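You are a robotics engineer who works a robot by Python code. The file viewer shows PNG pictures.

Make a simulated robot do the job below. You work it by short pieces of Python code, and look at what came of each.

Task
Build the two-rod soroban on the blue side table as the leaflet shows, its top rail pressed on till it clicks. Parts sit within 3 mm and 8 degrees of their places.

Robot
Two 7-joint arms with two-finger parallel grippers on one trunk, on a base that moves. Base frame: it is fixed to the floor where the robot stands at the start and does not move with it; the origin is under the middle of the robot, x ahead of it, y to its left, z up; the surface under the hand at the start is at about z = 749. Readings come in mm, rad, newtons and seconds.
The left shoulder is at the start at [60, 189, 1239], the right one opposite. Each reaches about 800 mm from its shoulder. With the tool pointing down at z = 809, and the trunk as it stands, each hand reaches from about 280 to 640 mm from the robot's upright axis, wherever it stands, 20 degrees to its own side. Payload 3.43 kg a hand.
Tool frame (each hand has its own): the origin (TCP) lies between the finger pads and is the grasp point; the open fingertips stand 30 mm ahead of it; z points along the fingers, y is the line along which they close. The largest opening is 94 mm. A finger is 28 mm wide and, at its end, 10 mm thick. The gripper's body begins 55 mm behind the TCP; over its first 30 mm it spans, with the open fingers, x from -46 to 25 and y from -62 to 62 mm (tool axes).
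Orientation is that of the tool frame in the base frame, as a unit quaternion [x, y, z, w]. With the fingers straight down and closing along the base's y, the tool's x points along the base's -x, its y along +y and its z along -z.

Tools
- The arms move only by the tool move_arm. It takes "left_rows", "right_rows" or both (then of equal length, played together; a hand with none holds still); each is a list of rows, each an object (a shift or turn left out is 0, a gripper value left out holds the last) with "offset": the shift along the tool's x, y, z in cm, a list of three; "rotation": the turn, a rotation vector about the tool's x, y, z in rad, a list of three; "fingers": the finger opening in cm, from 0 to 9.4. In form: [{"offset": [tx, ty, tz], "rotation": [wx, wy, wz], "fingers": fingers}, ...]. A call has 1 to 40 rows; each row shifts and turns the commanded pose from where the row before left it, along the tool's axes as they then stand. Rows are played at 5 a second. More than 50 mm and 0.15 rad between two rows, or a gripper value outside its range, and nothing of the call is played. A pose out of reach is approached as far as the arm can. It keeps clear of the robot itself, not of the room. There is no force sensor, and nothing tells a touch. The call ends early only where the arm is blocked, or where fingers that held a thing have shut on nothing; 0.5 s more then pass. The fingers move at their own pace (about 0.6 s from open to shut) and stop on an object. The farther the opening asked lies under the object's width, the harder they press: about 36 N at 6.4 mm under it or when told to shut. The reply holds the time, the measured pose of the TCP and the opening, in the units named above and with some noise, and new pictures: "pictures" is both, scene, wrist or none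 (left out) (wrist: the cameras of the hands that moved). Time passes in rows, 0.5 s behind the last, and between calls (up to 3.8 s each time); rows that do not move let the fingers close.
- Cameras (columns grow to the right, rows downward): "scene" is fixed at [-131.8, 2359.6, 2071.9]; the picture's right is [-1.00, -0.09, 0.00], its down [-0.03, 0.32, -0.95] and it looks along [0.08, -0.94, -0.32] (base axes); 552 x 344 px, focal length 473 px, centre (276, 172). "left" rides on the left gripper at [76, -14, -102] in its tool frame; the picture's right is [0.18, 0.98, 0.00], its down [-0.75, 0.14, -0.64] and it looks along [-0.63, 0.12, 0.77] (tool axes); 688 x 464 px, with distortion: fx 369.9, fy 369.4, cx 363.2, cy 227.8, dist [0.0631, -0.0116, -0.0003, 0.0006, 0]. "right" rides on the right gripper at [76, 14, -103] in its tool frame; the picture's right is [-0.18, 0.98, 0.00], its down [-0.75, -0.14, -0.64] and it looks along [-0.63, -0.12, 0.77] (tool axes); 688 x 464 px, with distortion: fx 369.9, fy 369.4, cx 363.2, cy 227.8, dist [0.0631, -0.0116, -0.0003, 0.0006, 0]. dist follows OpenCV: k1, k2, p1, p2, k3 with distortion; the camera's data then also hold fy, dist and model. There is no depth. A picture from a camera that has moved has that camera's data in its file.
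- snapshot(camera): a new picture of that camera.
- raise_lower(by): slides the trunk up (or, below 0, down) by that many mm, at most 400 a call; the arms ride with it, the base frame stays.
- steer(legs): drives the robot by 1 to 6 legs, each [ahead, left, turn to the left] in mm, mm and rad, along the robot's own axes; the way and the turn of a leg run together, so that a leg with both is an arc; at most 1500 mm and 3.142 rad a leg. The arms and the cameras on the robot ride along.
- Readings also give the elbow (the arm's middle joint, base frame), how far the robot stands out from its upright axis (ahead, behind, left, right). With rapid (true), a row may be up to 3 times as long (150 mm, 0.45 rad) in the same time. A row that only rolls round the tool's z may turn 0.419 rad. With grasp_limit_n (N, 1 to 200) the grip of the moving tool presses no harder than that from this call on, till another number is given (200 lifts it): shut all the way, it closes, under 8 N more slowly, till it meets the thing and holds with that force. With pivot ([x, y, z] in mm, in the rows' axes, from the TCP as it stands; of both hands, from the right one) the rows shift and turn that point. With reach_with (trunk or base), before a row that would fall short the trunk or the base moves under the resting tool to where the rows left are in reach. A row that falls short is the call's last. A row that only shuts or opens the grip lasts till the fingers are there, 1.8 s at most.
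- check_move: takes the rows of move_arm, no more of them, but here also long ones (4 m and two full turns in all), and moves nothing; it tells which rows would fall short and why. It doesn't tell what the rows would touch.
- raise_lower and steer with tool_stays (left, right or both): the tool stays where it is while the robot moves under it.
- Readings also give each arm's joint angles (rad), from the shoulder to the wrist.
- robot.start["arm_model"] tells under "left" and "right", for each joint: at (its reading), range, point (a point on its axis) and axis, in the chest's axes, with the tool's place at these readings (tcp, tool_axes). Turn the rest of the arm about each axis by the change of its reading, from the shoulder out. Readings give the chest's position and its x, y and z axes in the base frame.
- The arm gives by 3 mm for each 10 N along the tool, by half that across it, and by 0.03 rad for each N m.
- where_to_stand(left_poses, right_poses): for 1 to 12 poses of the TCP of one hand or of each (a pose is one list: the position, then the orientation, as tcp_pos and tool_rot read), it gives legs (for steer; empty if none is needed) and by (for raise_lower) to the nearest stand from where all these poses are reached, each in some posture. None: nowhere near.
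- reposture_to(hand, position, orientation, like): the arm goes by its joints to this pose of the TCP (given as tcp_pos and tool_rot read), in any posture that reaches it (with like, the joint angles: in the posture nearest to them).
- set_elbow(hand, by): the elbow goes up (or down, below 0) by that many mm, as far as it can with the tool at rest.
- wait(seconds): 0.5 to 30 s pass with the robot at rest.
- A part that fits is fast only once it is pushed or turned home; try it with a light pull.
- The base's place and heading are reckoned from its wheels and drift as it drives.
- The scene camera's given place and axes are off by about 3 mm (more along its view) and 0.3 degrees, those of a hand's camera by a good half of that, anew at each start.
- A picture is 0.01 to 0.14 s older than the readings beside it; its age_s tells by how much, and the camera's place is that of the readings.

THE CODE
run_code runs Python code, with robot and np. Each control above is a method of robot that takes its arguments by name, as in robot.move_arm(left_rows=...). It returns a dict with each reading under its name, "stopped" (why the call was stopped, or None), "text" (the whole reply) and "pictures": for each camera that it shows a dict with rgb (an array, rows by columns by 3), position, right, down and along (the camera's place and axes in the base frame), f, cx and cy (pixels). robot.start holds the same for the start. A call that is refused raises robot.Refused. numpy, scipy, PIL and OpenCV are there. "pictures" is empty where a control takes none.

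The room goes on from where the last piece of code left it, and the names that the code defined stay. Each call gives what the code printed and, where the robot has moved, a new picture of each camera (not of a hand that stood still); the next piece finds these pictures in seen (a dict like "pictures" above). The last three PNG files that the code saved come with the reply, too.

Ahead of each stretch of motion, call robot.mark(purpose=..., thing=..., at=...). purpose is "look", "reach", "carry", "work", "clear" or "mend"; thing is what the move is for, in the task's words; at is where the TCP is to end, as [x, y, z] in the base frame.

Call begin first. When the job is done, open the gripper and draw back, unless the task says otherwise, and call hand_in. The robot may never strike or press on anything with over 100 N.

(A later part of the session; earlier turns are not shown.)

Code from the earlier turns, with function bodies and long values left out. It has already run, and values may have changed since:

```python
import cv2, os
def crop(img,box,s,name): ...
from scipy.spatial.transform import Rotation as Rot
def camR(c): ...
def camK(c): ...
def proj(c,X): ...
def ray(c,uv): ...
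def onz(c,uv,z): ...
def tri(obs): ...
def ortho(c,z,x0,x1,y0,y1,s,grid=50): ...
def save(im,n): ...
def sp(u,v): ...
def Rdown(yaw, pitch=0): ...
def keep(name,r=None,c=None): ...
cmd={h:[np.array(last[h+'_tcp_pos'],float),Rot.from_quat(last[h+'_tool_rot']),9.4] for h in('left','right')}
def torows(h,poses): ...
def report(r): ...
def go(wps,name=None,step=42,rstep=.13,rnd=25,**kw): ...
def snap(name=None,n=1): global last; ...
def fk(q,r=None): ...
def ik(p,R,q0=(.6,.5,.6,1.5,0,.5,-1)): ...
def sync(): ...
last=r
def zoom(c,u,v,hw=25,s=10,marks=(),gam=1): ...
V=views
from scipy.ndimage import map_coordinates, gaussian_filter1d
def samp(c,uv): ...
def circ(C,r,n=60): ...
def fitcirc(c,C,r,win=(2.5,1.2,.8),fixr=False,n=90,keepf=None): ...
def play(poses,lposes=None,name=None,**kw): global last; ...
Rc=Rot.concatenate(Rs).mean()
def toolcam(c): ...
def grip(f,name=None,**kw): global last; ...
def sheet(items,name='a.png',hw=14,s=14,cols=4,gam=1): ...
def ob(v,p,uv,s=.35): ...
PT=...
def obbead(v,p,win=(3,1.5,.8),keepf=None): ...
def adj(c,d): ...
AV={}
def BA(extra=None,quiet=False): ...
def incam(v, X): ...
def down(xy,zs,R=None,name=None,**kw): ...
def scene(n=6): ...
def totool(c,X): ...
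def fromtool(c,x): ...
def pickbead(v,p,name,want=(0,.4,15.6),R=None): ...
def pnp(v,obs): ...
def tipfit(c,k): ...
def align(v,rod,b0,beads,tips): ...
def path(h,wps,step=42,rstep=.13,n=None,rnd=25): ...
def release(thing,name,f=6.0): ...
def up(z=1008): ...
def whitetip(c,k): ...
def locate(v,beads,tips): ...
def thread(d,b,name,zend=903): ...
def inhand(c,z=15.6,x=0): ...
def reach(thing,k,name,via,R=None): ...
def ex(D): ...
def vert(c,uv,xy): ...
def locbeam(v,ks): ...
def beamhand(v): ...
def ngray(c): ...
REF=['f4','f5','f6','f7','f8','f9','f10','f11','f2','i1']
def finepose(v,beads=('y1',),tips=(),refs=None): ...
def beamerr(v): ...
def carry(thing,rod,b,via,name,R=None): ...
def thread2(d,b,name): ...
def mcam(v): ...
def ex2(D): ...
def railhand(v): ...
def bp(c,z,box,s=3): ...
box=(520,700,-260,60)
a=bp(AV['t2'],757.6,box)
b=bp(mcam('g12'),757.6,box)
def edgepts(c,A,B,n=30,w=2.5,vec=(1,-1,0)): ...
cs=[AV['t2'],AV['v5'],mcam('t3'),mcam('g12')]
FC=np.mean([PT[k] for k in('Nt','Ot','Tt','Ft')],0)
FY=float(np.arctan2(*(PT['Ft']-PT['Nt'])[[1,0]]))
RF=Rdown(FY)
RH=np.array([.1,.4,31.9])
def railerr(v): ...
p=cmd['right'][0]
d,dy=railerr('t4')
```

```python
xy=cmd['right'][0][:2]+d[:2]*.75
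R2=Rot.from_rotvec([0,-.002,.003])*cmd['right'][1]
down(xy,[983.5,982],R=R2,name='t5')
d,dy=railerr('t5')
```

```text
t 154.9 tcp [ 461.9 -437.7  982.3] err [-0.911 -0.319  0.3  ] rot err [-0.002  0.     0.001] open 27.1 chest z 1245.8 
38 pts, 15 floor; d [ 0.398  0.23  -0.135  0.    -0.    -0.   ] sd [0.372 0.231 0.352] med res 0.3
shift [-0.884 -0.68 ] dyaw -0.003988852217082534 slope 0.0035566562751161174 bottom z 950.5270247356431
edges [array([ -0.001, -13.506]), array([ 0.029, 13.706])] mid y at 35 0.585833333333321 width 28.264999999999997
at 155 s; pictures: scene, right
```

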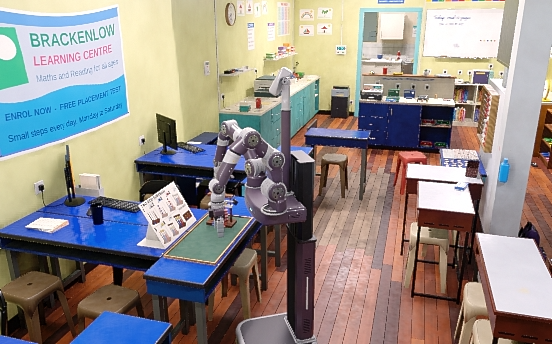

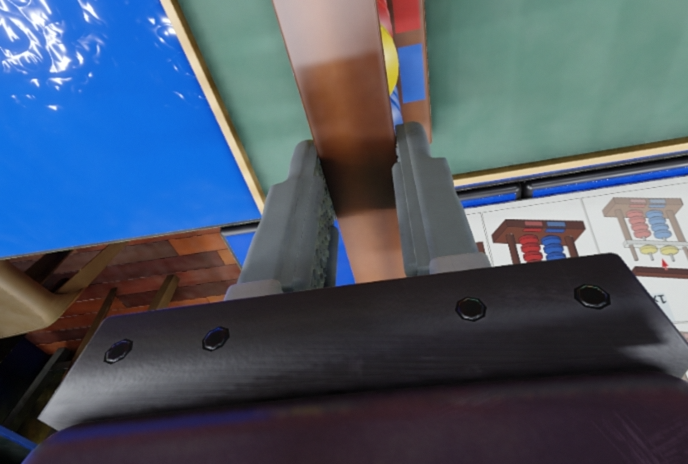

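```python
xy=cmd['right'][0][:2]+d[:2]*.6
R2=Rot.from_rotvec([0,.001,-.002])*cmd['right'][1]
down(xy,[981,979,976.5,974],R=R2,name='t6')
d,dy=railerr('t6')
```

```text
t 156.2 tcp [ 461.4 -437.   975.3] err [-0.88   0.789  1.3  ] rot err [-0.004 -0.001 -0.001] open 27.1 chest z 1245.8 
32 pts, 14 floor; d [ 0.147 -0.243  0.163 -0.002 -0.002  0.001] sd [0.39  0.231 0.364] med res 0.31
shift [-0.391 -0.522] dyaw 0.0015593526021601967 slope 0.004431598070930383 bottom z 943.8844564477204
edges [array([ -0.001, -13.507]), array([ 0.033, 13.568])] mid y at 35 0.5941666666666521 width 28.264999999999993
at 156 s; pictures: scene, right
```

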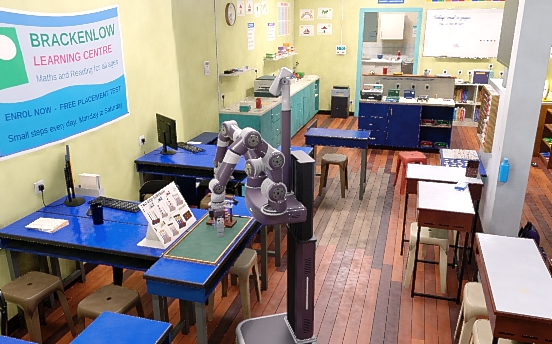

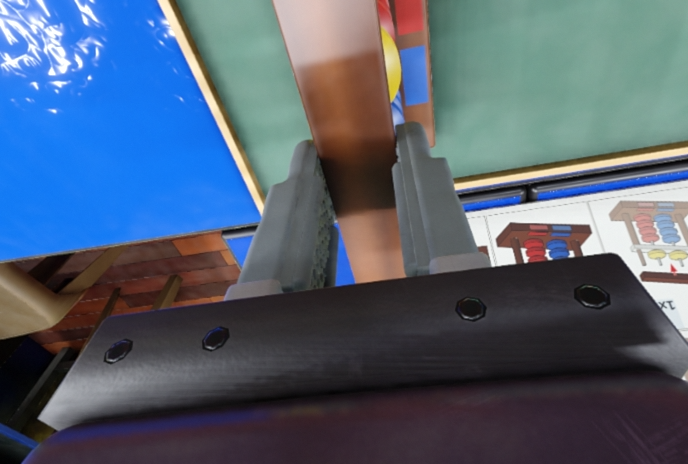

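```python
robot.mark(purpose='work',thing='top rail',at=[461.5,-438,970])
xy=cmd['right'][0][:2]+d[:2]*.5
down(xy,[971.5,969,966,963],name='t7')
d,dy=railerr('t7')
def leftedge(v):
    T=toolcam(V[v]);E=edgepts(T,(18,-13.5,15),(52,-13.5,15));return np.polyfit(E[:,0]-35,E[:,1],1)
print([leftedge(v) for v in('t4','t6','t7')])
print(vert(AV['v4'],(587.5,114.7),PT['RfR']))
```

```text
t 157.1 tcp [ 461.7 -438.6  967.6] err [-0.385 -0.55   4.6  ] rot err [-0.004  0.003 -0.001] open 27.1 chest z 1247.8 
37 pts, 14 floor; d [-0.833 -1.047  0.06  -0.001 -0.001 -0.001] sd [0.377 0.22  0.345] med res 0.3
shift [-0.023  0.188] dyaw 0.0006324900003294165 slope -2.025415065531888e-05 bottom z 937.3030122357703
edges [array([ -0.001, -13.516]), array([ 0.032, 13.638])] mid y at 35 0.6049999999999844 width 28.299999999999994
[array([  0.   , -13.542]), array([ -0.001, -13.538]), array([ -0.001, -13.545])]
[ 671.637 -100.859  767.236]
at 157 s; pictures: scene, right
```

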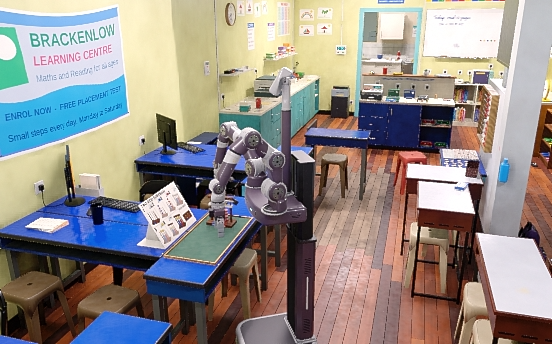

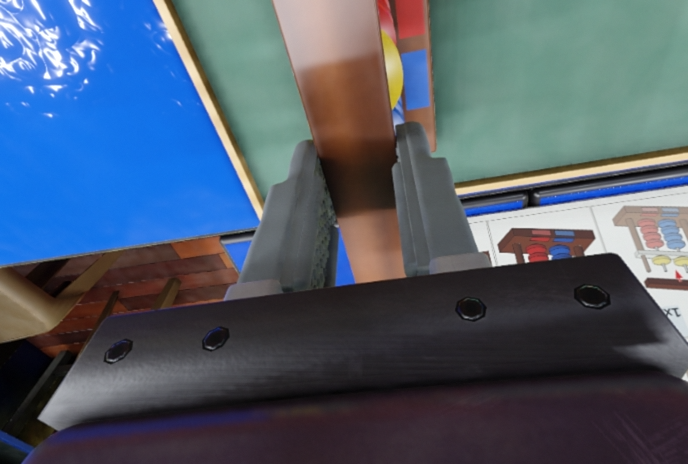

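```python
down(xy,[960,957.5,955.5],name='t8')
d,dy=railerr('t8');print(leftedge('t8'));print(last['text'])
```

```text
t 158.0 tcp [ 461.6 -438.6  967.3] err [-0.485 -0.55  11.8  ] rot err [-0.008 -0.002 -0.001] open 27.1 chest z 1247.2 
32 pts, 13 floor; d [-1.539 -0.185  0.261  0.    -0.001 -0.001] sd [0.422 0.221 0.36 ] med res 0.29
shift [-0.158  0.053] dyaw 0.0008741452018076468 slope 0.00715286912629869 bottom z 936.4073258454945
edges [array([ -0.004, -13.517]), array([ 0.026, 13.788])] mid y at 35 0.5291666666666526 width 28.35499999999999
[ -0.004 -13.648]
t: 158.0
left_tcp_pos: [319.2, 319.7, 1099.6]
left_tool_rot: [-0.175, 0.985, -0.001, 0.001]
left_opening: 93.9
left_joint angles: [0.129, 0.012, 0.569, 2.025, 0.002, 0.536, -0.131]
left_elbow: [170.8, 241.2, 1515.5]
right_tcp_pos: [461.6, -438.6, 967.3]
right_tool_rot: [0.108, 0.994, -0.004, 0.002]
right_opening: 27.1
right_joint angles: [1.147, 0.668, 0.415, 1.71, -0.012, 0.342, -0.567]
right_elbow: [374.9, -350.5, 1417.1]
right joints allow a turn about the tool's z of: [3.491, -2.443]
trunk travel left (down, up): [-815.0, 175.0]
robot x, y, heading: [75.4, -10.3, 0.349]
stands out: [390.0, 254.0, 290.0, 588.0]
chest position: [72.7, -8.4, 1247.2]
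chest axes: [[0.939, 0.3438, 0.0006], [-0.3438, 0.939, -0.0019], [-0.0012, 0.0016, 1.0]]
at 158 s; pictures: scene
```

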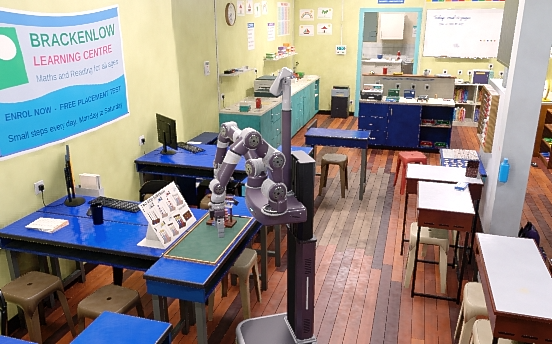

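```python
down(xy,[958,960.5])
assert last['right_tcp_pos'][2]<969.8
down(xy,[965,968.5,971],name='t9')
d,dy=railerr('t9');print(leftedge('t9'))
def cmpv(vs): save(np.hstack([zoom(V[v],410,80,80,5)[:,200:-200] for v in vs]),'a.png')
cmpv(['t6','t7','t8','t9'])
```

```text
t 158.6 tcp [ 461.6 -438.6  967.3] err [-0.485 -0.55   6.8  ] rot err [-0.006 -0.    -0.001] open 27.1 chest z 1247.4 
t 159.6 tcp [ 462.5 -439.7  968.9] err [ 0.415 -1.65  -2.1  ] rot err [-0.008  0.006 -0.001] open 27.1 chest z 1246.3 
34 pts, 14 floor; d [-0.116 -0.889  0.097 -0.    -0.001  0.001] sd [0.377 0.223 0.357] med res 0.32
shift [-0.901  0.386] dyaw 0.0006143044743174009 slope 0.00026779456847738373 bottom z 937.4989933187187
edges [array([ -0.003, -13.543]), array([ 0.025, 13.804])] mid y at 35 0.5199999999999863 width 28.34333333333332
[ -0.003 -13.652]
at 160 s; pictures: scene, left, a.png
```

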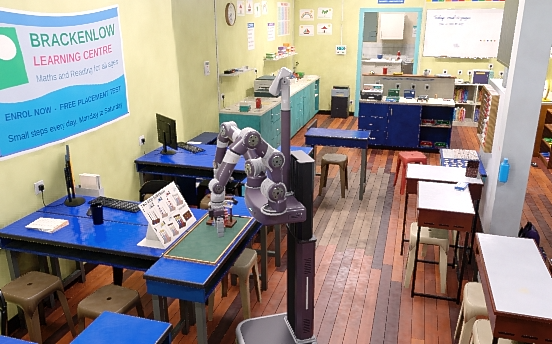

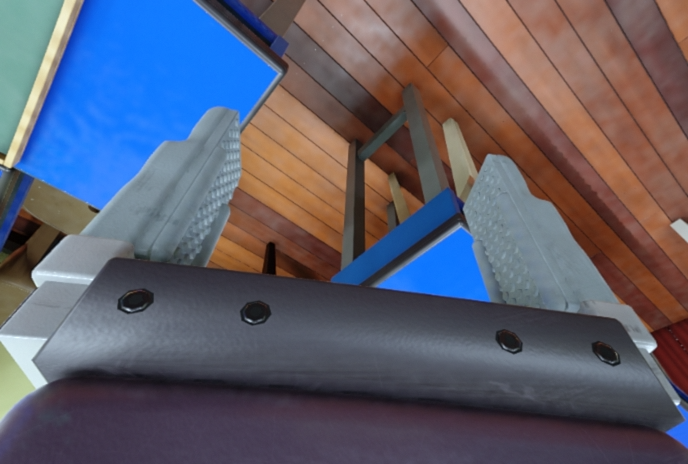

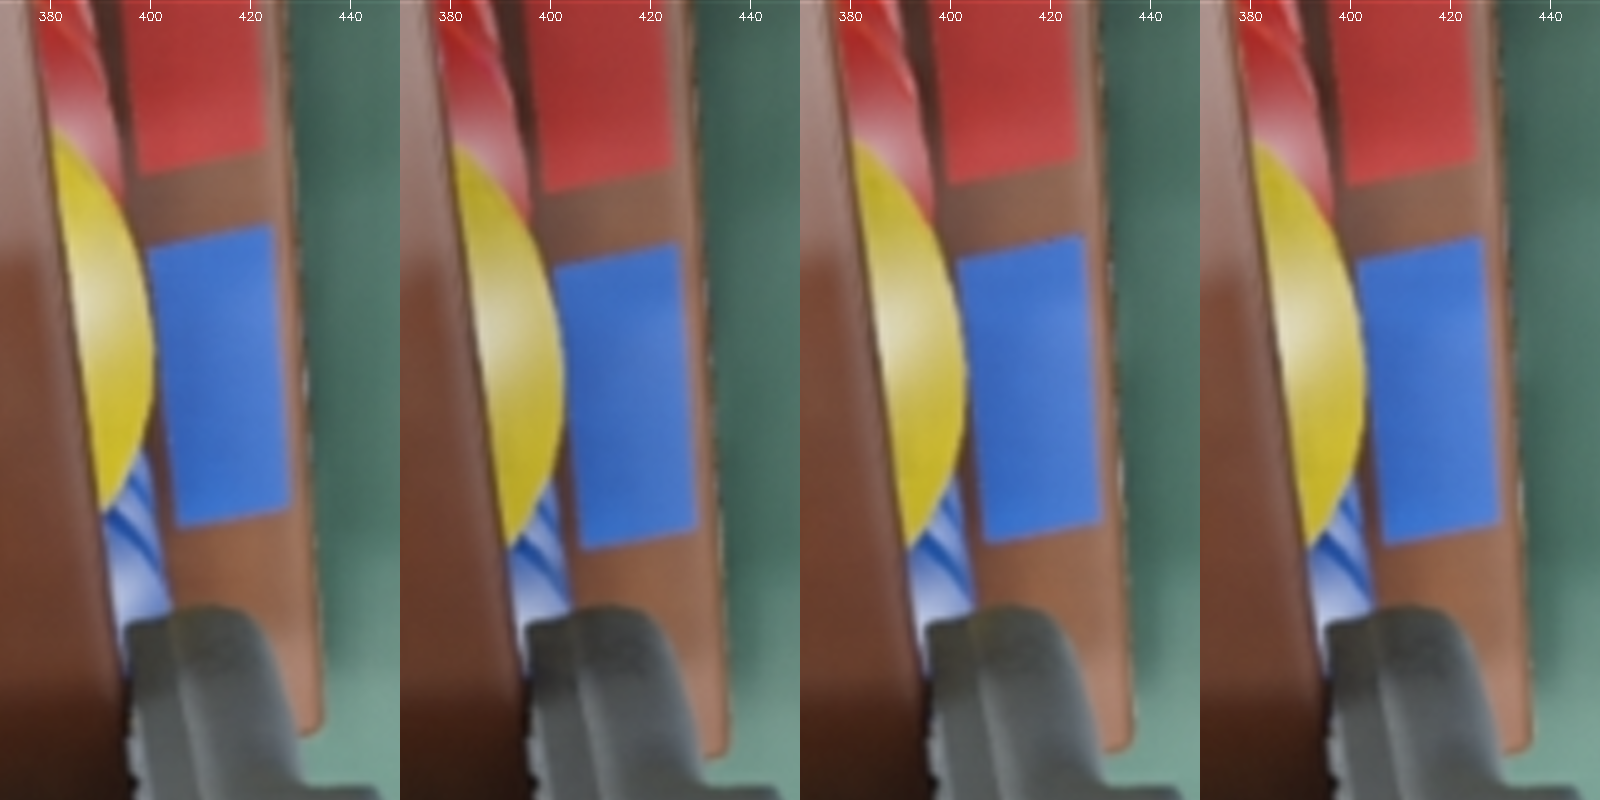

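```python
down(xy,[972.5,974],name='t10')
d,dy=railerr('t10')
def labelpts(v):
    g=V[v]['rgb'].astype(np.float32);m=np.clip((g[...,2]-g[...,0]+20)/120,0,1)[42:113,403:434]
    yy,xx=np.mgrid[42:113,403:434];return np.array([(m*xx).sum(),(m*yy).sum()])/m.sum()
for v in('t5','t6','t7','t8','t9','t10'): print(v,labelpts(v),AV[v]['position'][2])
cmpv(['t6','t8','t9','t10'])
```

```text
t 160.3 tcp [ 462.6 -438.3  974.9] err [ 0.515 -0.25   0.9  ] rot err [-0.004  0.005  0.001] open 27.1 chest z 1246.8 
29 pts, 11 floor; d [ 0.375 -0.344  0.425  0.    -0.001  0.   ] sd [0.397 0.237 0.37 ] med res 0.3
shift [-0.379  0.038] dyaw -0.0010341655514916337 slope -0.00024539157609089723 bottom z 942.9351975248238
edges [array([ -0.003, -13.559]), array([ 0.027, 13.727])] mid y at 35 0.5074999999999834 width 28.324999999999996
t5 [414.352  73.305] 1084.5794717149506
t6 [415.127  75.173] 1077.778740765109
t7 [415.831  79.1  ] 1071.5691320688104
t8 [416.331  77.71 ] 1070.0812943875949
t9 [416.162  77.955] 1071.7050376337265
t10 [415.137  76.343] 1077.2310830938002
at 160 s; pictures: scene, right, a.png
```

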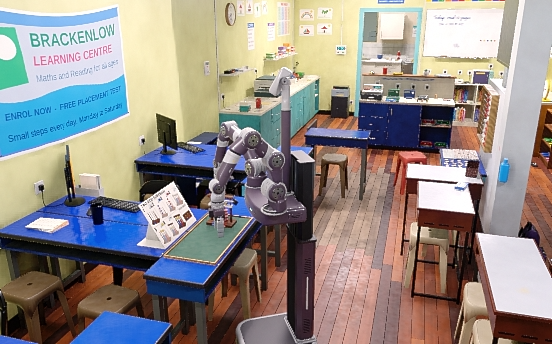

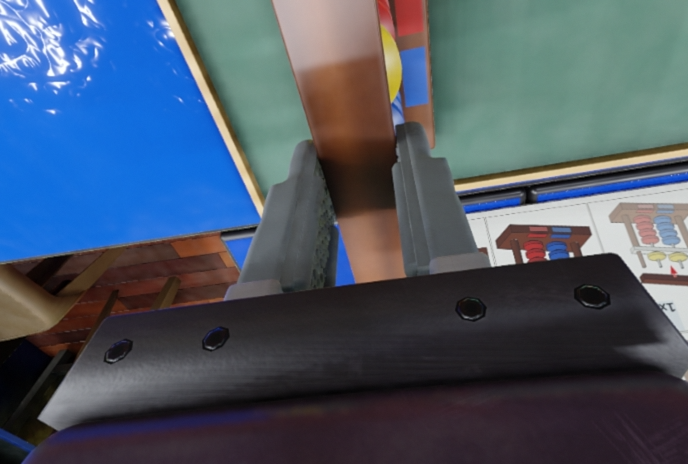

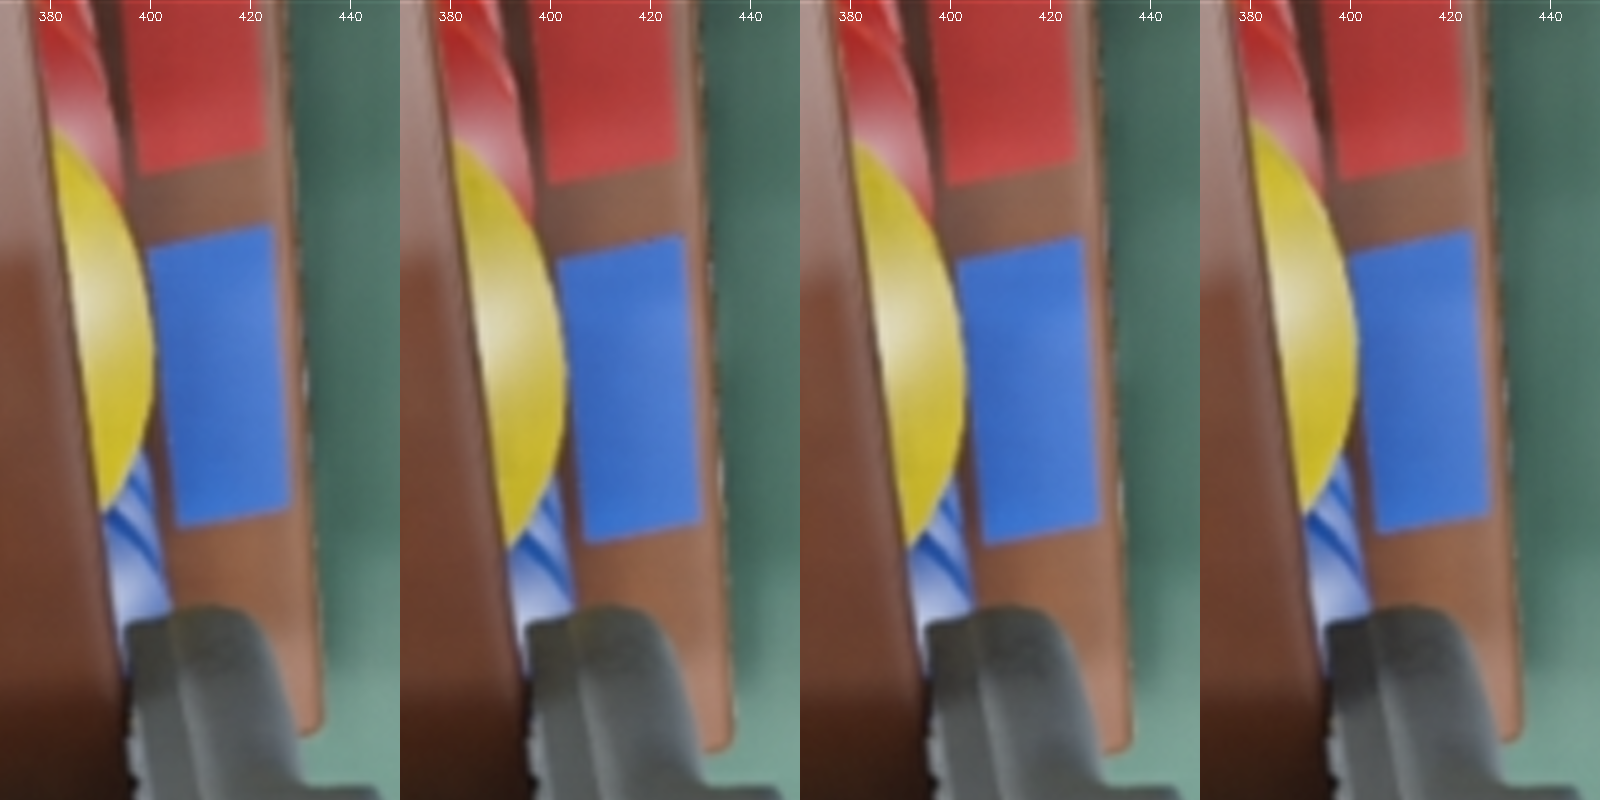

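```python
def chest(): print('   chest',last['chest position'],last['chest axes'][2],last['right_joint angles'])
chest()
robot.mark(purpose='mend',thing='top rail',at=[461.5,-438.5,968])
down(xy,[979,989,999,1001,996,987,982.5,981.5],name='t11');chest()
d,dy=railerr('t11');print(leftedge('t11'))
for v in('t4','t5','t6','t7','t8','t9','t10','t11'): print(v,onz(AV[v],labelpts(v),782))
```

```text
chest [76.8, -12.0, 1246.8] [0.0011, -0.0008, 1.0] [1.145, 0.644, 0.412, 1.726, -0.012, 0.36, -0.569]
t 162.2 tcp [ 462.1 -436.3  982.6] err [0.015 1.75  1.1  ] rot err [-0.004  0.005  0.001] open 27.1 chest z 1246.7 
   chest [76.7, -12.0, 1246.7] [0.0011, -0.0007, 1.0] [1.141, 0.62, 0.41, 1.737, -0.01, 0.374, -0.565]
38 pts, 15 floor; d [-1.192 -1.116  0.737 -0.     0.    -0.001] sd [0.337 0.197 0.3  ] med res 0.31
shift [-1.496 -1.864] dyaw -0.0009494953587252664 slope -0.0010337230892068473 bottom z 950.7920140411771
edges [array([ -0.003, -13.565]), array([-0.008, 15.408])] mid y at 35 0.7449999999999877 width 28.799999999999997
[ -0.003 -13.655]
t4 [ 495.66  -410.521  782.   ]
t5 [ 496.627 -408.303  782.   ]
t6 [ 495.389 -409.574  782.   ]
t7 [ 495.014 -410.09   782.   ]
t8 [ 495.025 -410.015  782.   ]
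t9 [ 495.186 -410.224  782.   ]
t10 [ 495.169 -409.636  782.   ]
t11 [ 496.762 -407.796  782.   ]
at 162 s; pictures: scene, right
```

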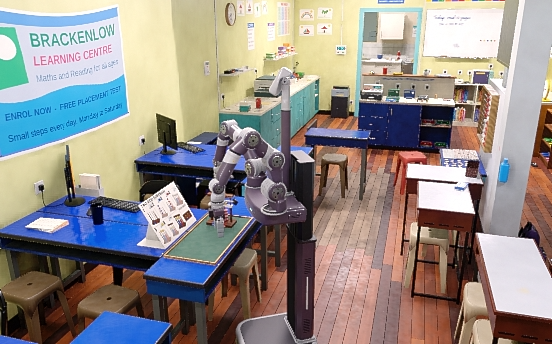

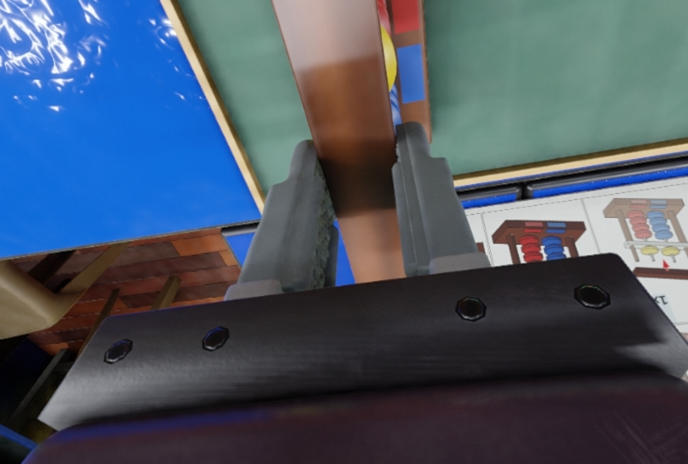

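```python
xy=cmd['right'][0][:2]+d[:2]*.7
down(xy,[981,980,978.5,976,973.5],name='t12');chest()
d,dy=railerr('t12');print(leftedge('t12'))
```

```text
t 163.6 tcp [ 462.5 -439.5  973.2] err [ 1.462 -0.145 -0.3  ] rot err [-0.002  0.005  0.001] open 27.1 chest z 1246.7 
   chest [76.8, -12.0, 1246.7] [0.0012, -0.0007, 1.0] [1.148, 0.644, 0.417, 1.721, -0.01, 0.36, -0.572]
30 pts, 12 floor; d [-0.226 -0.943  0.775 -0.001  0.    -0.   ] sd [0.387 0.238 0.37 ] med res 0.3
shift [-0.023  0.432] dyaw -0.0013328054553869706 slope -0.00229791481367623 bottom z 942.1256079516313
edges [array([ -0.003, -13.547]), array([ 0.023, 13.857])] mid y at 35 0.5124999999999851 width 28.324999999999992
[ -0.003 -13.65 ]
at 164 s; pictures: scene, right
```

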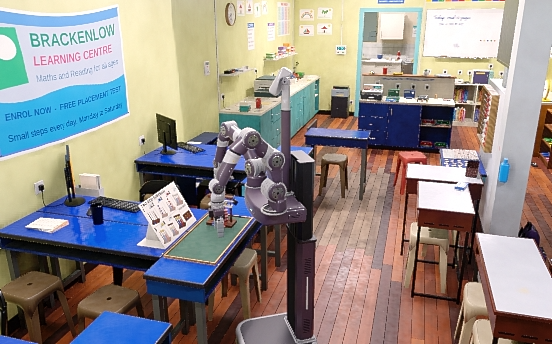

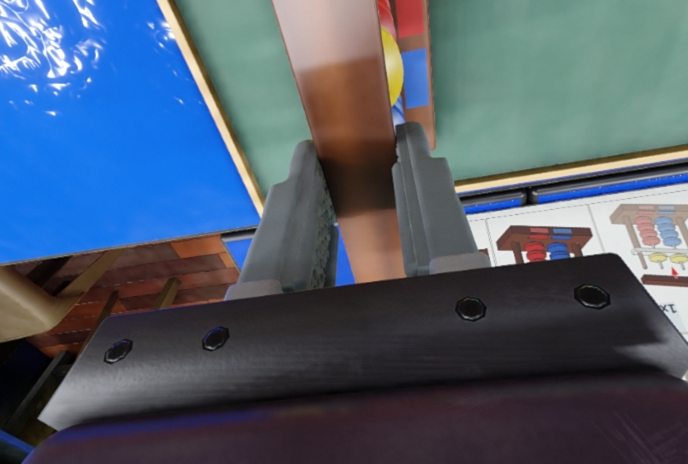

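```python
robot.mark(purpose='work',thing='top rail',at=[461.5,-439,968])
xy=cmd['right'][0][:2]+[0,.2]
for zs,nm in(([971,968.5],'t13'),([966,963],'t14'),([959.5,956,953.5],'t15')):
    down(xy,zs,name=nm);chest();railerr(nm);print(leftedge(nm))
cmpv(['t12','t13','t14','t15'])
```

```text
t 164.3 tcp [ 462.1 -438.7  967.5] err [ 1.062  0.455 -1.   ] rot err [-0.004 -0.001  0.001] open 27.1 chest z 1246.7 
   chest [76.8, -11.9, 1246.7] [0.0012, -0.0007, 1.0] [1.147, 0.653, 0.424, 1.719, -0.01, 0.339, -0.572]
33 pts, 12 floor; d [ 0.31  -0.15  -1.1   -0.001 -0.001 -0.   ] sd [0.368 0.218 0.373] med res 0.31
shift [0.176 0.277] dyaw -0.0006231808582309872 slope 0.004371252224377914 bottom z 937.3118397540458
edges [array([ -0.004, -13.515]), array([ 0.027, 13.763])] mid y at 35 0.5283333333333173 width 28.346666666666664
[ -0.004 -13.645]
t 165.0 tcp [ 462.1 -438.7  967.5] err [1.062 0.455 4.5  ] rot err [-0.006 -0.002 -0.001] open 27.1 chest z 1245.7 
   chest [75.4, -9.6, 1245.7] [0.0005, 0.0004, 1.0] [1.148, 0.658, 0.424, 1.716, -0.009, 0.339, -0.574]
31 pts, 14 floor; d [ 0.192 -0.434 -1.027 -0.    -0.001 -0.   ] sd [0.392 0.251 0.378] med res 0.32
shift [0.358 0.473] dyaw -0.0008644236774334735 slope 0.005365103756224865 bottom z 937.2646189535042
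edges [array([ -0.004, -13.493]), array([ 0.027, 13.762])] mid y at 35 0.5316666666666494 width 28.35333333333333
[ -0.004 -13.645]
t 165.9 tcp [ 462.7 -440.1  965.5] err [ 1.662 -0.945 12.   ] rot err [-0.006 -0.002  0.001] open 27.6 chest z 1245.7 
   chest [73.6, -8.2, 1245.7] [-0.001, 0.0018, 1.0] [1.148, 0.674, 0.424, 1.7, -0.003, 0.339, -0.578]
34 pts, 17 floor; d [-0.785 -0.475 -0.551  0.    -0.002  0.   ] sd [0.397 0.228 0.357] med res 0.33
shift [-0.559  0.125] dyaw -0.000494923520790308 slope 0.006833803853240283 bottom z 933.7472185038698
edges [array([ -0.003, -14.313]), array([ 0.02 , 14.037])] mid y at 35 0.1624999999999881 width 29.158333333333324
[ -0.003 -14.417]
at 166 s; pictures: scene, right, a.png
```

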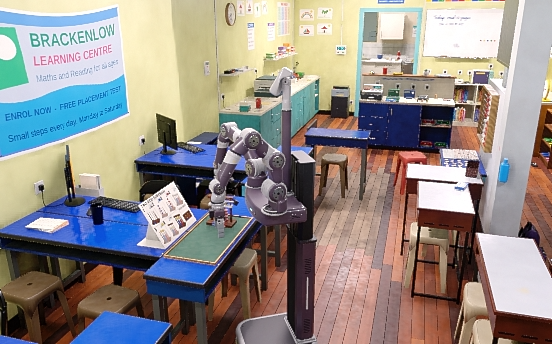

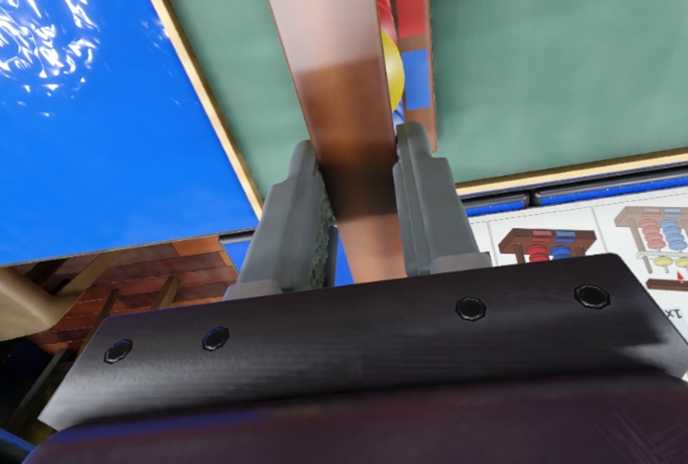

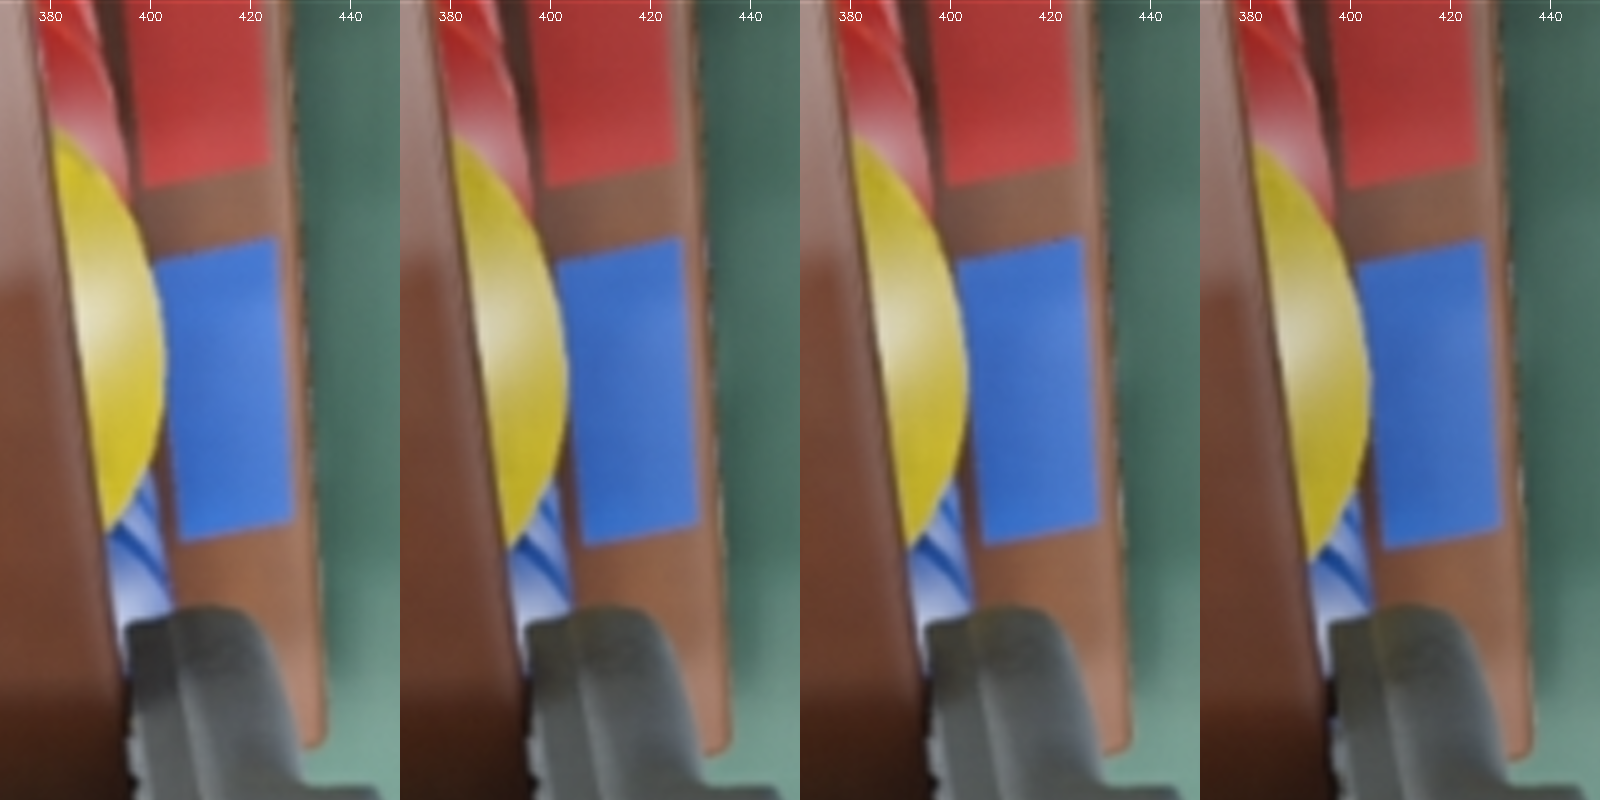

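```python
down(xy,[957,962,965.5,967.5],name='t16');chest();railerr('t16');print(leftedge('t16'))
```

```text
t 167.1 tcp [ 462.7 -440.1  965.6] err [ 1.662 -0.945 -1.9  ] rot err [-0.006 -0.     0.001] open 27.3 chest z 1246.2 
   chest [77.2, -11.4, 1246.2] [0.0019, -0.0011, 1.0] [1.148, 0.654, 0.429, 1.719, -0.005, 0.33, -0.578]
30 pts, 12 floor; d [-0.596 -0.486 -0.113 -0.    -0.     0.   ] sd [0.411 0.228 0.377] med res 0.29
shift [-0.632  0.127] dyaw -0.0008583189292550863 slope 0.0044681347090406625 bottom z 934.1103559132866
edges [array([ -0.004, -14.276]), array([ 0.023, 13.849])] mid y at 35 0.11666666666665382 width 29.073333333333323
[ -0.004 -14.42 ]
at 167 s; pictures: scene, left
```

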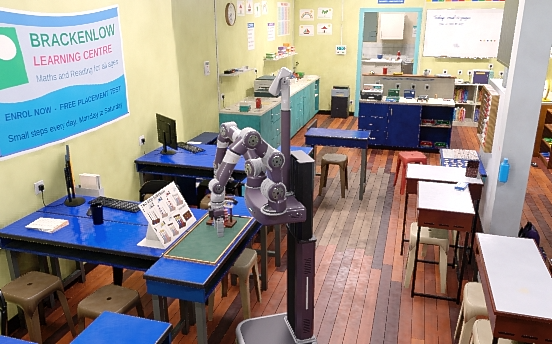

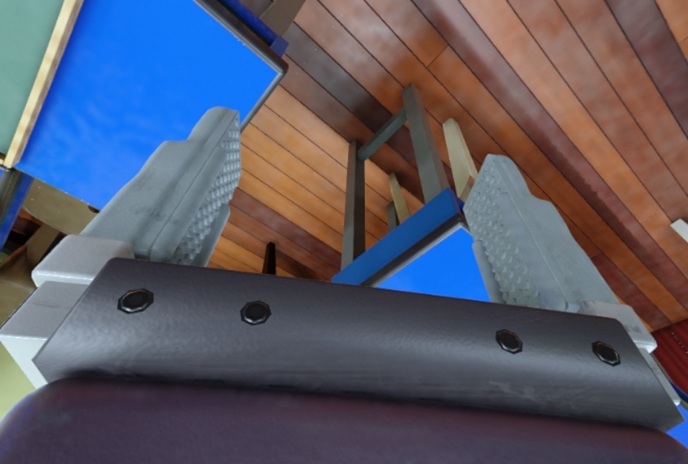

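```python
def force():
    a=np.array(last['chest axes'][2][:2])-[.00115,-.00072];return round(float(a@np.array([.66,-.75])/.000077),1)
last=robot.wait(seconds=1);report(last);chest();print('pull',force())
keep('t17',c=snap(n=3)[1]);railerr('t17');print(leftedge('t17'))
for v in('t13','t15','t16','t17'): print(v,labelpts(v),AV[v]['position'][2])
```

```text
t 168.1 tcp [ 462.7 -440.   965.6] err [ 1.662 -0.845 -1.9  ] rot err [-0.006 -0.     0.001] open 27.3 chest z 1246.4 
   chest [77.0, -11.5, 1246.4] [0.0018, -0.0013, 1.0] [1.148, 0.654, 0.429, 1.719, -0.005, 0.33, -0.578]
pull 11.2
35 pts, 15 floor; d [-0.661 -0.594  0.018 -0.    -0.     0.   ] sd [0.383 0.214 0.35 ] med res 0.33
shift [-0.513  0.241] dyaw -0.0010862714720352162 slope 0.004629393469286924 bottom z 934.2438088749701
edges [array([ -0.004, -14.287]), array([ 0.023, 13.83 ])] mid y at 35 0.11499999999998778 width 29.073333333333323
[ -0.004 -14.422]
t13 [416.112  78.195] 1071.2158679262056
t15 [416.361  78.821] 1067.4685050345158
t16 [416.382  79.193] 1068.0037825312725
t17 [416.316  79.147] 1068.1340312243285
at 168 s; pictures: scene
```

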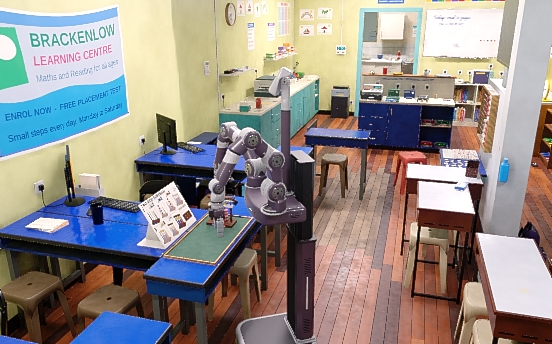

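```python
robot.mark(purpose='clear',thing='top rail',at=[461,-439,1030])
grip(4.5,name='t18');chest();print('pull',force());railerr('t18');print(leftedge('t18'))
for v in('t13','t14','t15','t16','t17','t18'): print(v,labelpts(v),fromtool(AV[v],(0,0,20)),(Rot.from_matrix(camR(AV[v]).T)*Rc.inv()*RF.inv()).as_rotvec()*1000)
```

```text
t 168.8 tcp [ 459.7 -440.2  966.6] err [-1.338 -1.045 -0.9  ] rot err [ 0.002 -0.001 -0.001] open 45.3 chest z 1245.6 
   chest [76.5, -11.6, 1245.6] [0.0012, -0.0009, 1.0] [1.152, 0.656, 0.424, 1.714, 0.01, 0.346, -0.597]
pull 2.2
30 pts, 14 floor; d [ 0.503 -0.309  0.292 -0.    -0.002  0.001] sd [0.398 0.239 0.362] med res 0.3
shift [0.958 0.187] dyaw -0.0002591669849816014 slope 0.0025916670599106257 bottom z 936.0358037524693
edges [array([ -0.005, -13.344]), array([ 0.021, 14.285])] mid y at 35 0.7458333333333176 width 28.538333333333316
[ -0.005 -13.523]
t13 [416.112  78.195] [ 462.846 -439.554  949.214] [-5.296 -3.309  2.084]
t14 [416.154  78.043] [ 462.653 -439.748  949.167] [-5.496 -4.283  2.323]
t15 [416.361  78.821] [ 463.552 -439.401  945.649] [-5.414 -5.804  1.952]
t16 [416.382  79.193] [ 463.654 -439.402  946.012] [-5.533 -3.356  2.318]
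t17 [416.316  79.147] [ 463.531 -439.522  946.146] [-4.946 -3.651  2.547]
t18 [415.485  80.314] [ 462.061 -439.578  947.934] [ 4.224 -3.586  1.736]
at 169 s; pictures: scene, right
```

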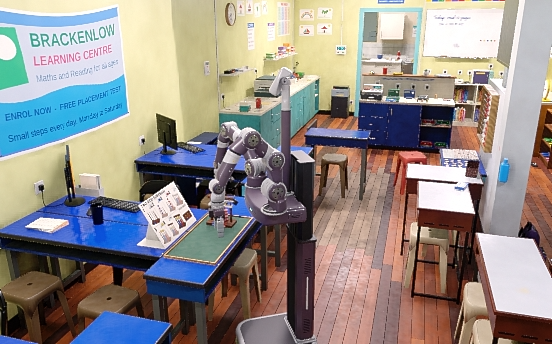

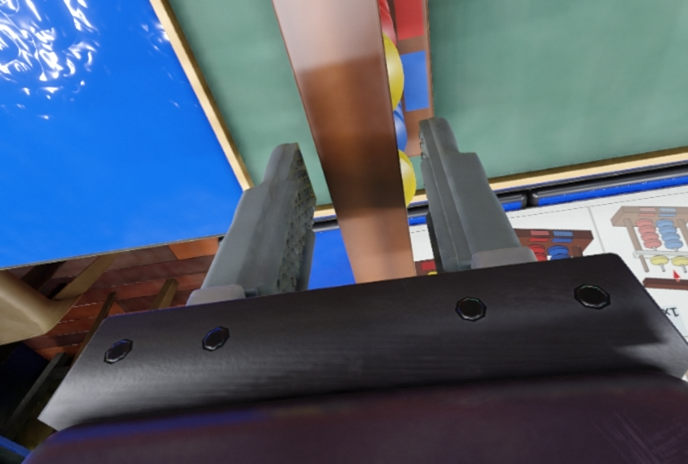

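```python
robot.mark(purpose='work',thing='top rail',at=[461,-439,975])
grip(0,grasp_limit_n=3.5);print(force())
down(xy,[969,971,973,975],name='t19');chest();print('pull',force());railerr('t19');print(leftedge('t19'))
```

```text
t 170.4 tcp [ 460.  -439.7  966.7] err [-1.038 -0.545 -0.8  ] rot err [0.    0.005 0.001] open 27.9 chest z 1245.5 
-1.4
t 171.7 tcp [ 461.3 -439.   975.5] err [0.262 0.155 0.5  ] rot err [0.001 0.007 0.001] open 28.0 chest z 1245.5 
   chest [76.5, -11.6, 1245.5] [0.0012, -0.0009, 1.0] [1.147, 0.637, 0.417, 1.723, -0.009, 0.367, -0.574]
pull 2.2
26 pts, 9 floor; d [-0.472 -0.737  1.377 -0.001 -0.    -0.   ] sd [0.415 0.247 0.407] med res 0.29
shift [ 0.162 -0.334] dyaw -0.0011677656150271554 slope -0.0031364997922932003 bottom z 943.6241327237466
edges [array([ -0.   , -13.006]), array([ 0.033, 13.644])] mid y at 35 0.8924999999999859 width 27.808333333333326
[ -0.    -13.012]
at 172 s; pictures: scene, right
```

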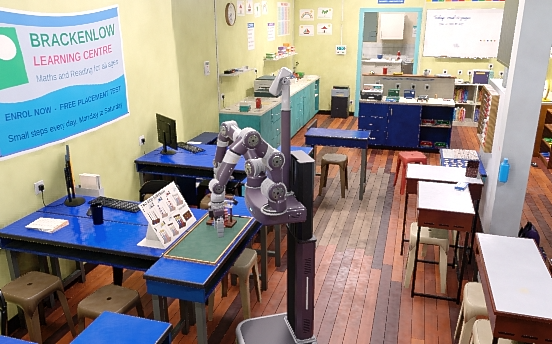

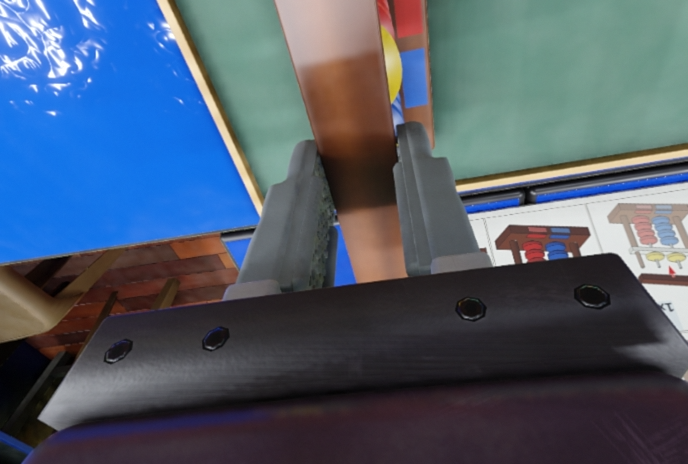

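```python
o=[]
for v in('g12','t12','t15','t18','t19'):
    T=toolcam(V[v]);o.append(ortho(T,15,15,55,-20,20,8,grid=0))
    ys=np.arange(-20,20,.05);xs=np.arange(36,54,.3);Y,X=np.meshgrid(ys,xs)
    I=samp(T,proj(T,np.stack([X,Y,0*X+15],-1))).mean(0)
    g=gaussian_filter1d(I[:,0],4,order=1)
    l=ys[np.argmax(g*(abs(ys+13.3)<2))];r_=ys[np.argmin(g*(abs(ys-14.2)<1.5))]
    print(v,l,r_,r_-l)
save(np.hstack(o),'a.png')
save(np.hstack([zoom(V[v],360,150,140,3)[:,150:-150] for v in('t12','t17','t19')]),'b.png')
```

```text
g12 -13.149999999999903 14.150000000000489 27.30000000000039
t12 -13.099999999999902 13.80000000000048 26.900000000000382
t15 -13.849999999999913 13.750000000000483 27.600000000000396
t18 -12.9999999999999 14.150000000000489 27.15000000000039
t19 -12.449999999999893 13.80000000000048 26.250000000000373
at 172 s; pictures: a.png, b.png
```

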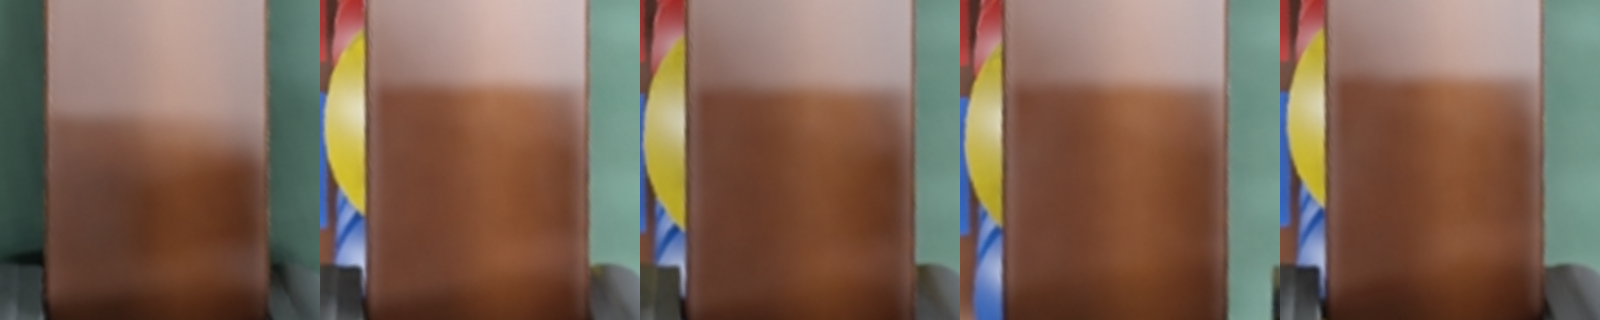

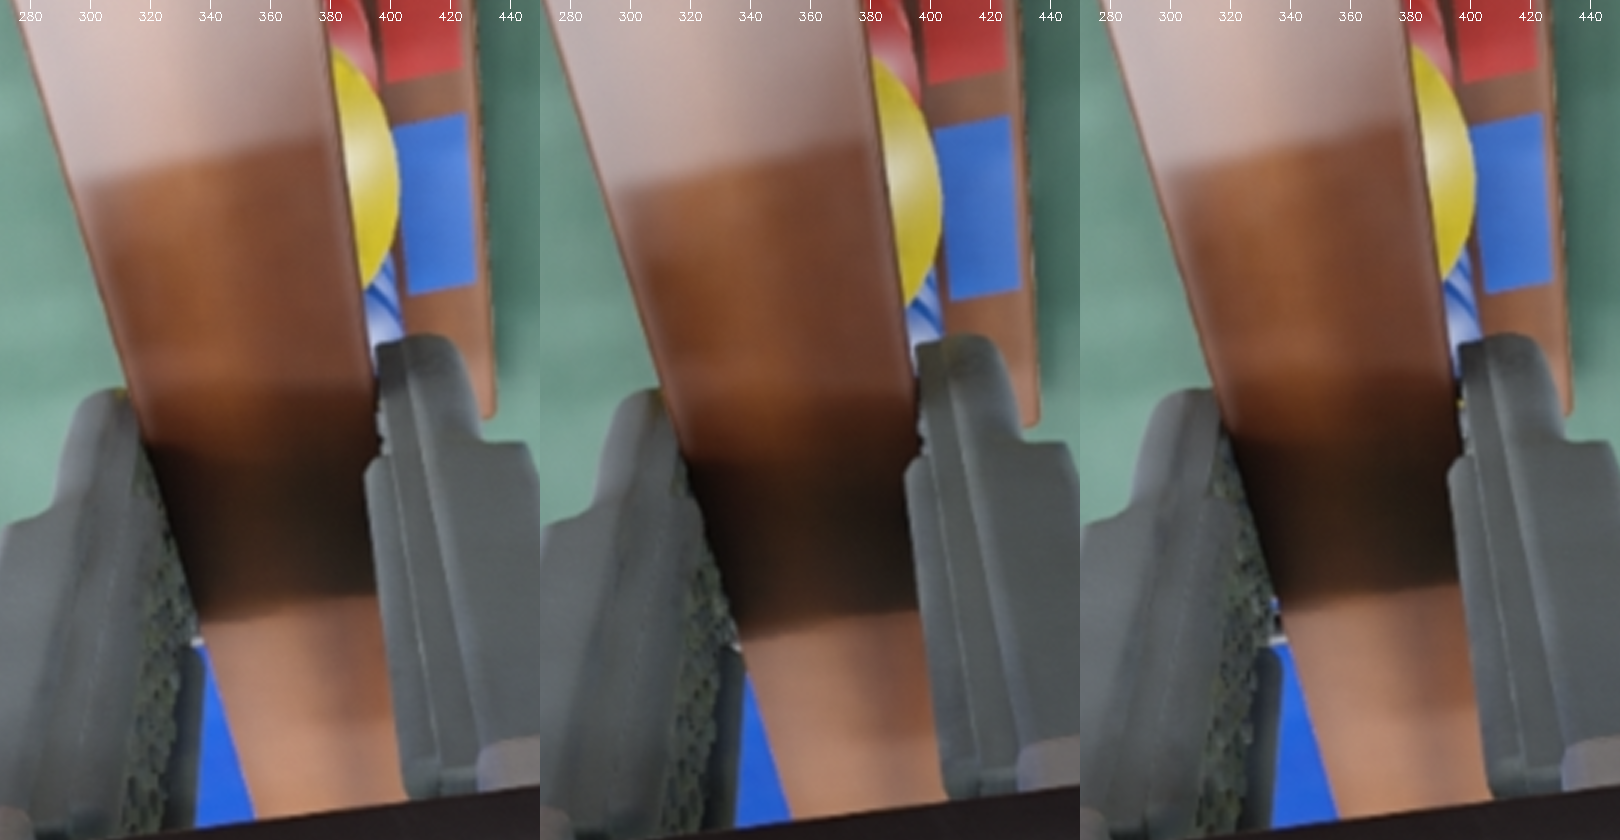

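```python
def railz(v):
    T=toolcam(V[v]);ys=np.arange(-20,20,.01);xs=np.arange(36,54,.3);Y,X=np.meshgrid(ys,xs)
    I=samp(T,proj(T,np.stack([X,Y,0*X+15],-1))).mean(0);g=gaussian_filter1d(I[:,0],20,order=1)
    l=ys[np.argmax(g*(abs(ys+13.3)<2.5))];r_=ys[np.argmin(g*(abs(ys-14.2)<2))]
    zt=116.95*26.9/(r_-l)-102.4;y=14.3+((l+r_)/2-14.3)*(zt+102.4)/117.4
    print(v,'top in tool z %.2f y %.2f'%(zt,y),'world bottom',fromtool(AV[v],(0,y,zt+16.9)))
robot.mark(purpose='mend',thing='top rail',at=[461.5,-439,968])
down(xy,[976.5,978],name='t20');print('pull',force());railerr('t20')
for v in ['t6','t7','t8','t9','t10']+['t%d'%i for i in range(12,21)]: railz(v)
# leaflet: the finished picture, rectified
save(np.hstack([zoom(V['v3'],314,86,58,7)[::-1,::-1],zoom(V['v3'],418,65,58,7)[::-1,::-1]]),'a.png')
```

```text
t 172.5 tcp [ 461.  -439.9  978.4] err [-0.038 -0.745  0.4  ] rot err [0.001 0.007 0.001] open 28.0 chest z 1245.5 
pull -0.6
34 pts, 12 floor; d [ 0.215  0.458 -0.051 -0.    -0.     0.001] sd [0.366 0.215 0.355] med res 0.31
shift [1.022 0.504] dyaw -0.0014831011514033765 slope -0.0036128168605871988 bottom z 946.9572365094026
edges [array([ -0.001, -12.941]), array([ 0.031, 13.661])] mid y at 35 0.8733333333333198 width 27.729999999999997
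t6 top in tool z 15.25 y 0.37 world bottom [ 463.532 -438.458  943.635]
t7 top in tool z 15.21 y 0.38 world bottom [ 463.165 -439.157  937.097]
t8 top in tool z 14.64 y 0.38 world bottom [ 463.299 -439.016  936.771]
t9 top in tool z 14.64 y 0.37 world bottom [ 464.043 -439.36   937.862]
t10 top in tool z 14.59 y 0.38 world bottom [ 463.522 -439.003  943.342]
t12 top in tool z 14.59 y 0.39 world bottom [ 463.169 -439.387  942.532]
t13 top in tool z 14.64 y 0.38 world bottom [ 462.966 -439.241  937.675]
t14 top in tool z 14.68 y 0.37 world bottom [ 462.782 -439.447  937.585]
t15 top in tool z 11.42 y 0.40 world bottom [ 463.685 -439.058  937.329]
t16 top in tool z 11.42 y 0.39 world bottom [ 463.764 -439.069  937.692]
t17 top in tool z 11.42 y 0.39 world bottom [ 463.644 -439.184  937.825]
t18 top in tool z 13.47 y 0.77 world bottom [ 462.263 -438.779  937.565]
t19 top in tool z 17.45 y 0.40 world bottom [ 462.978 -438.61   941.178]
t20 top in tool z 17.49 y 0.40 world bottom [ 462.117 -439.447  944.465]
at 173 s; pictures: scene, a.png
```

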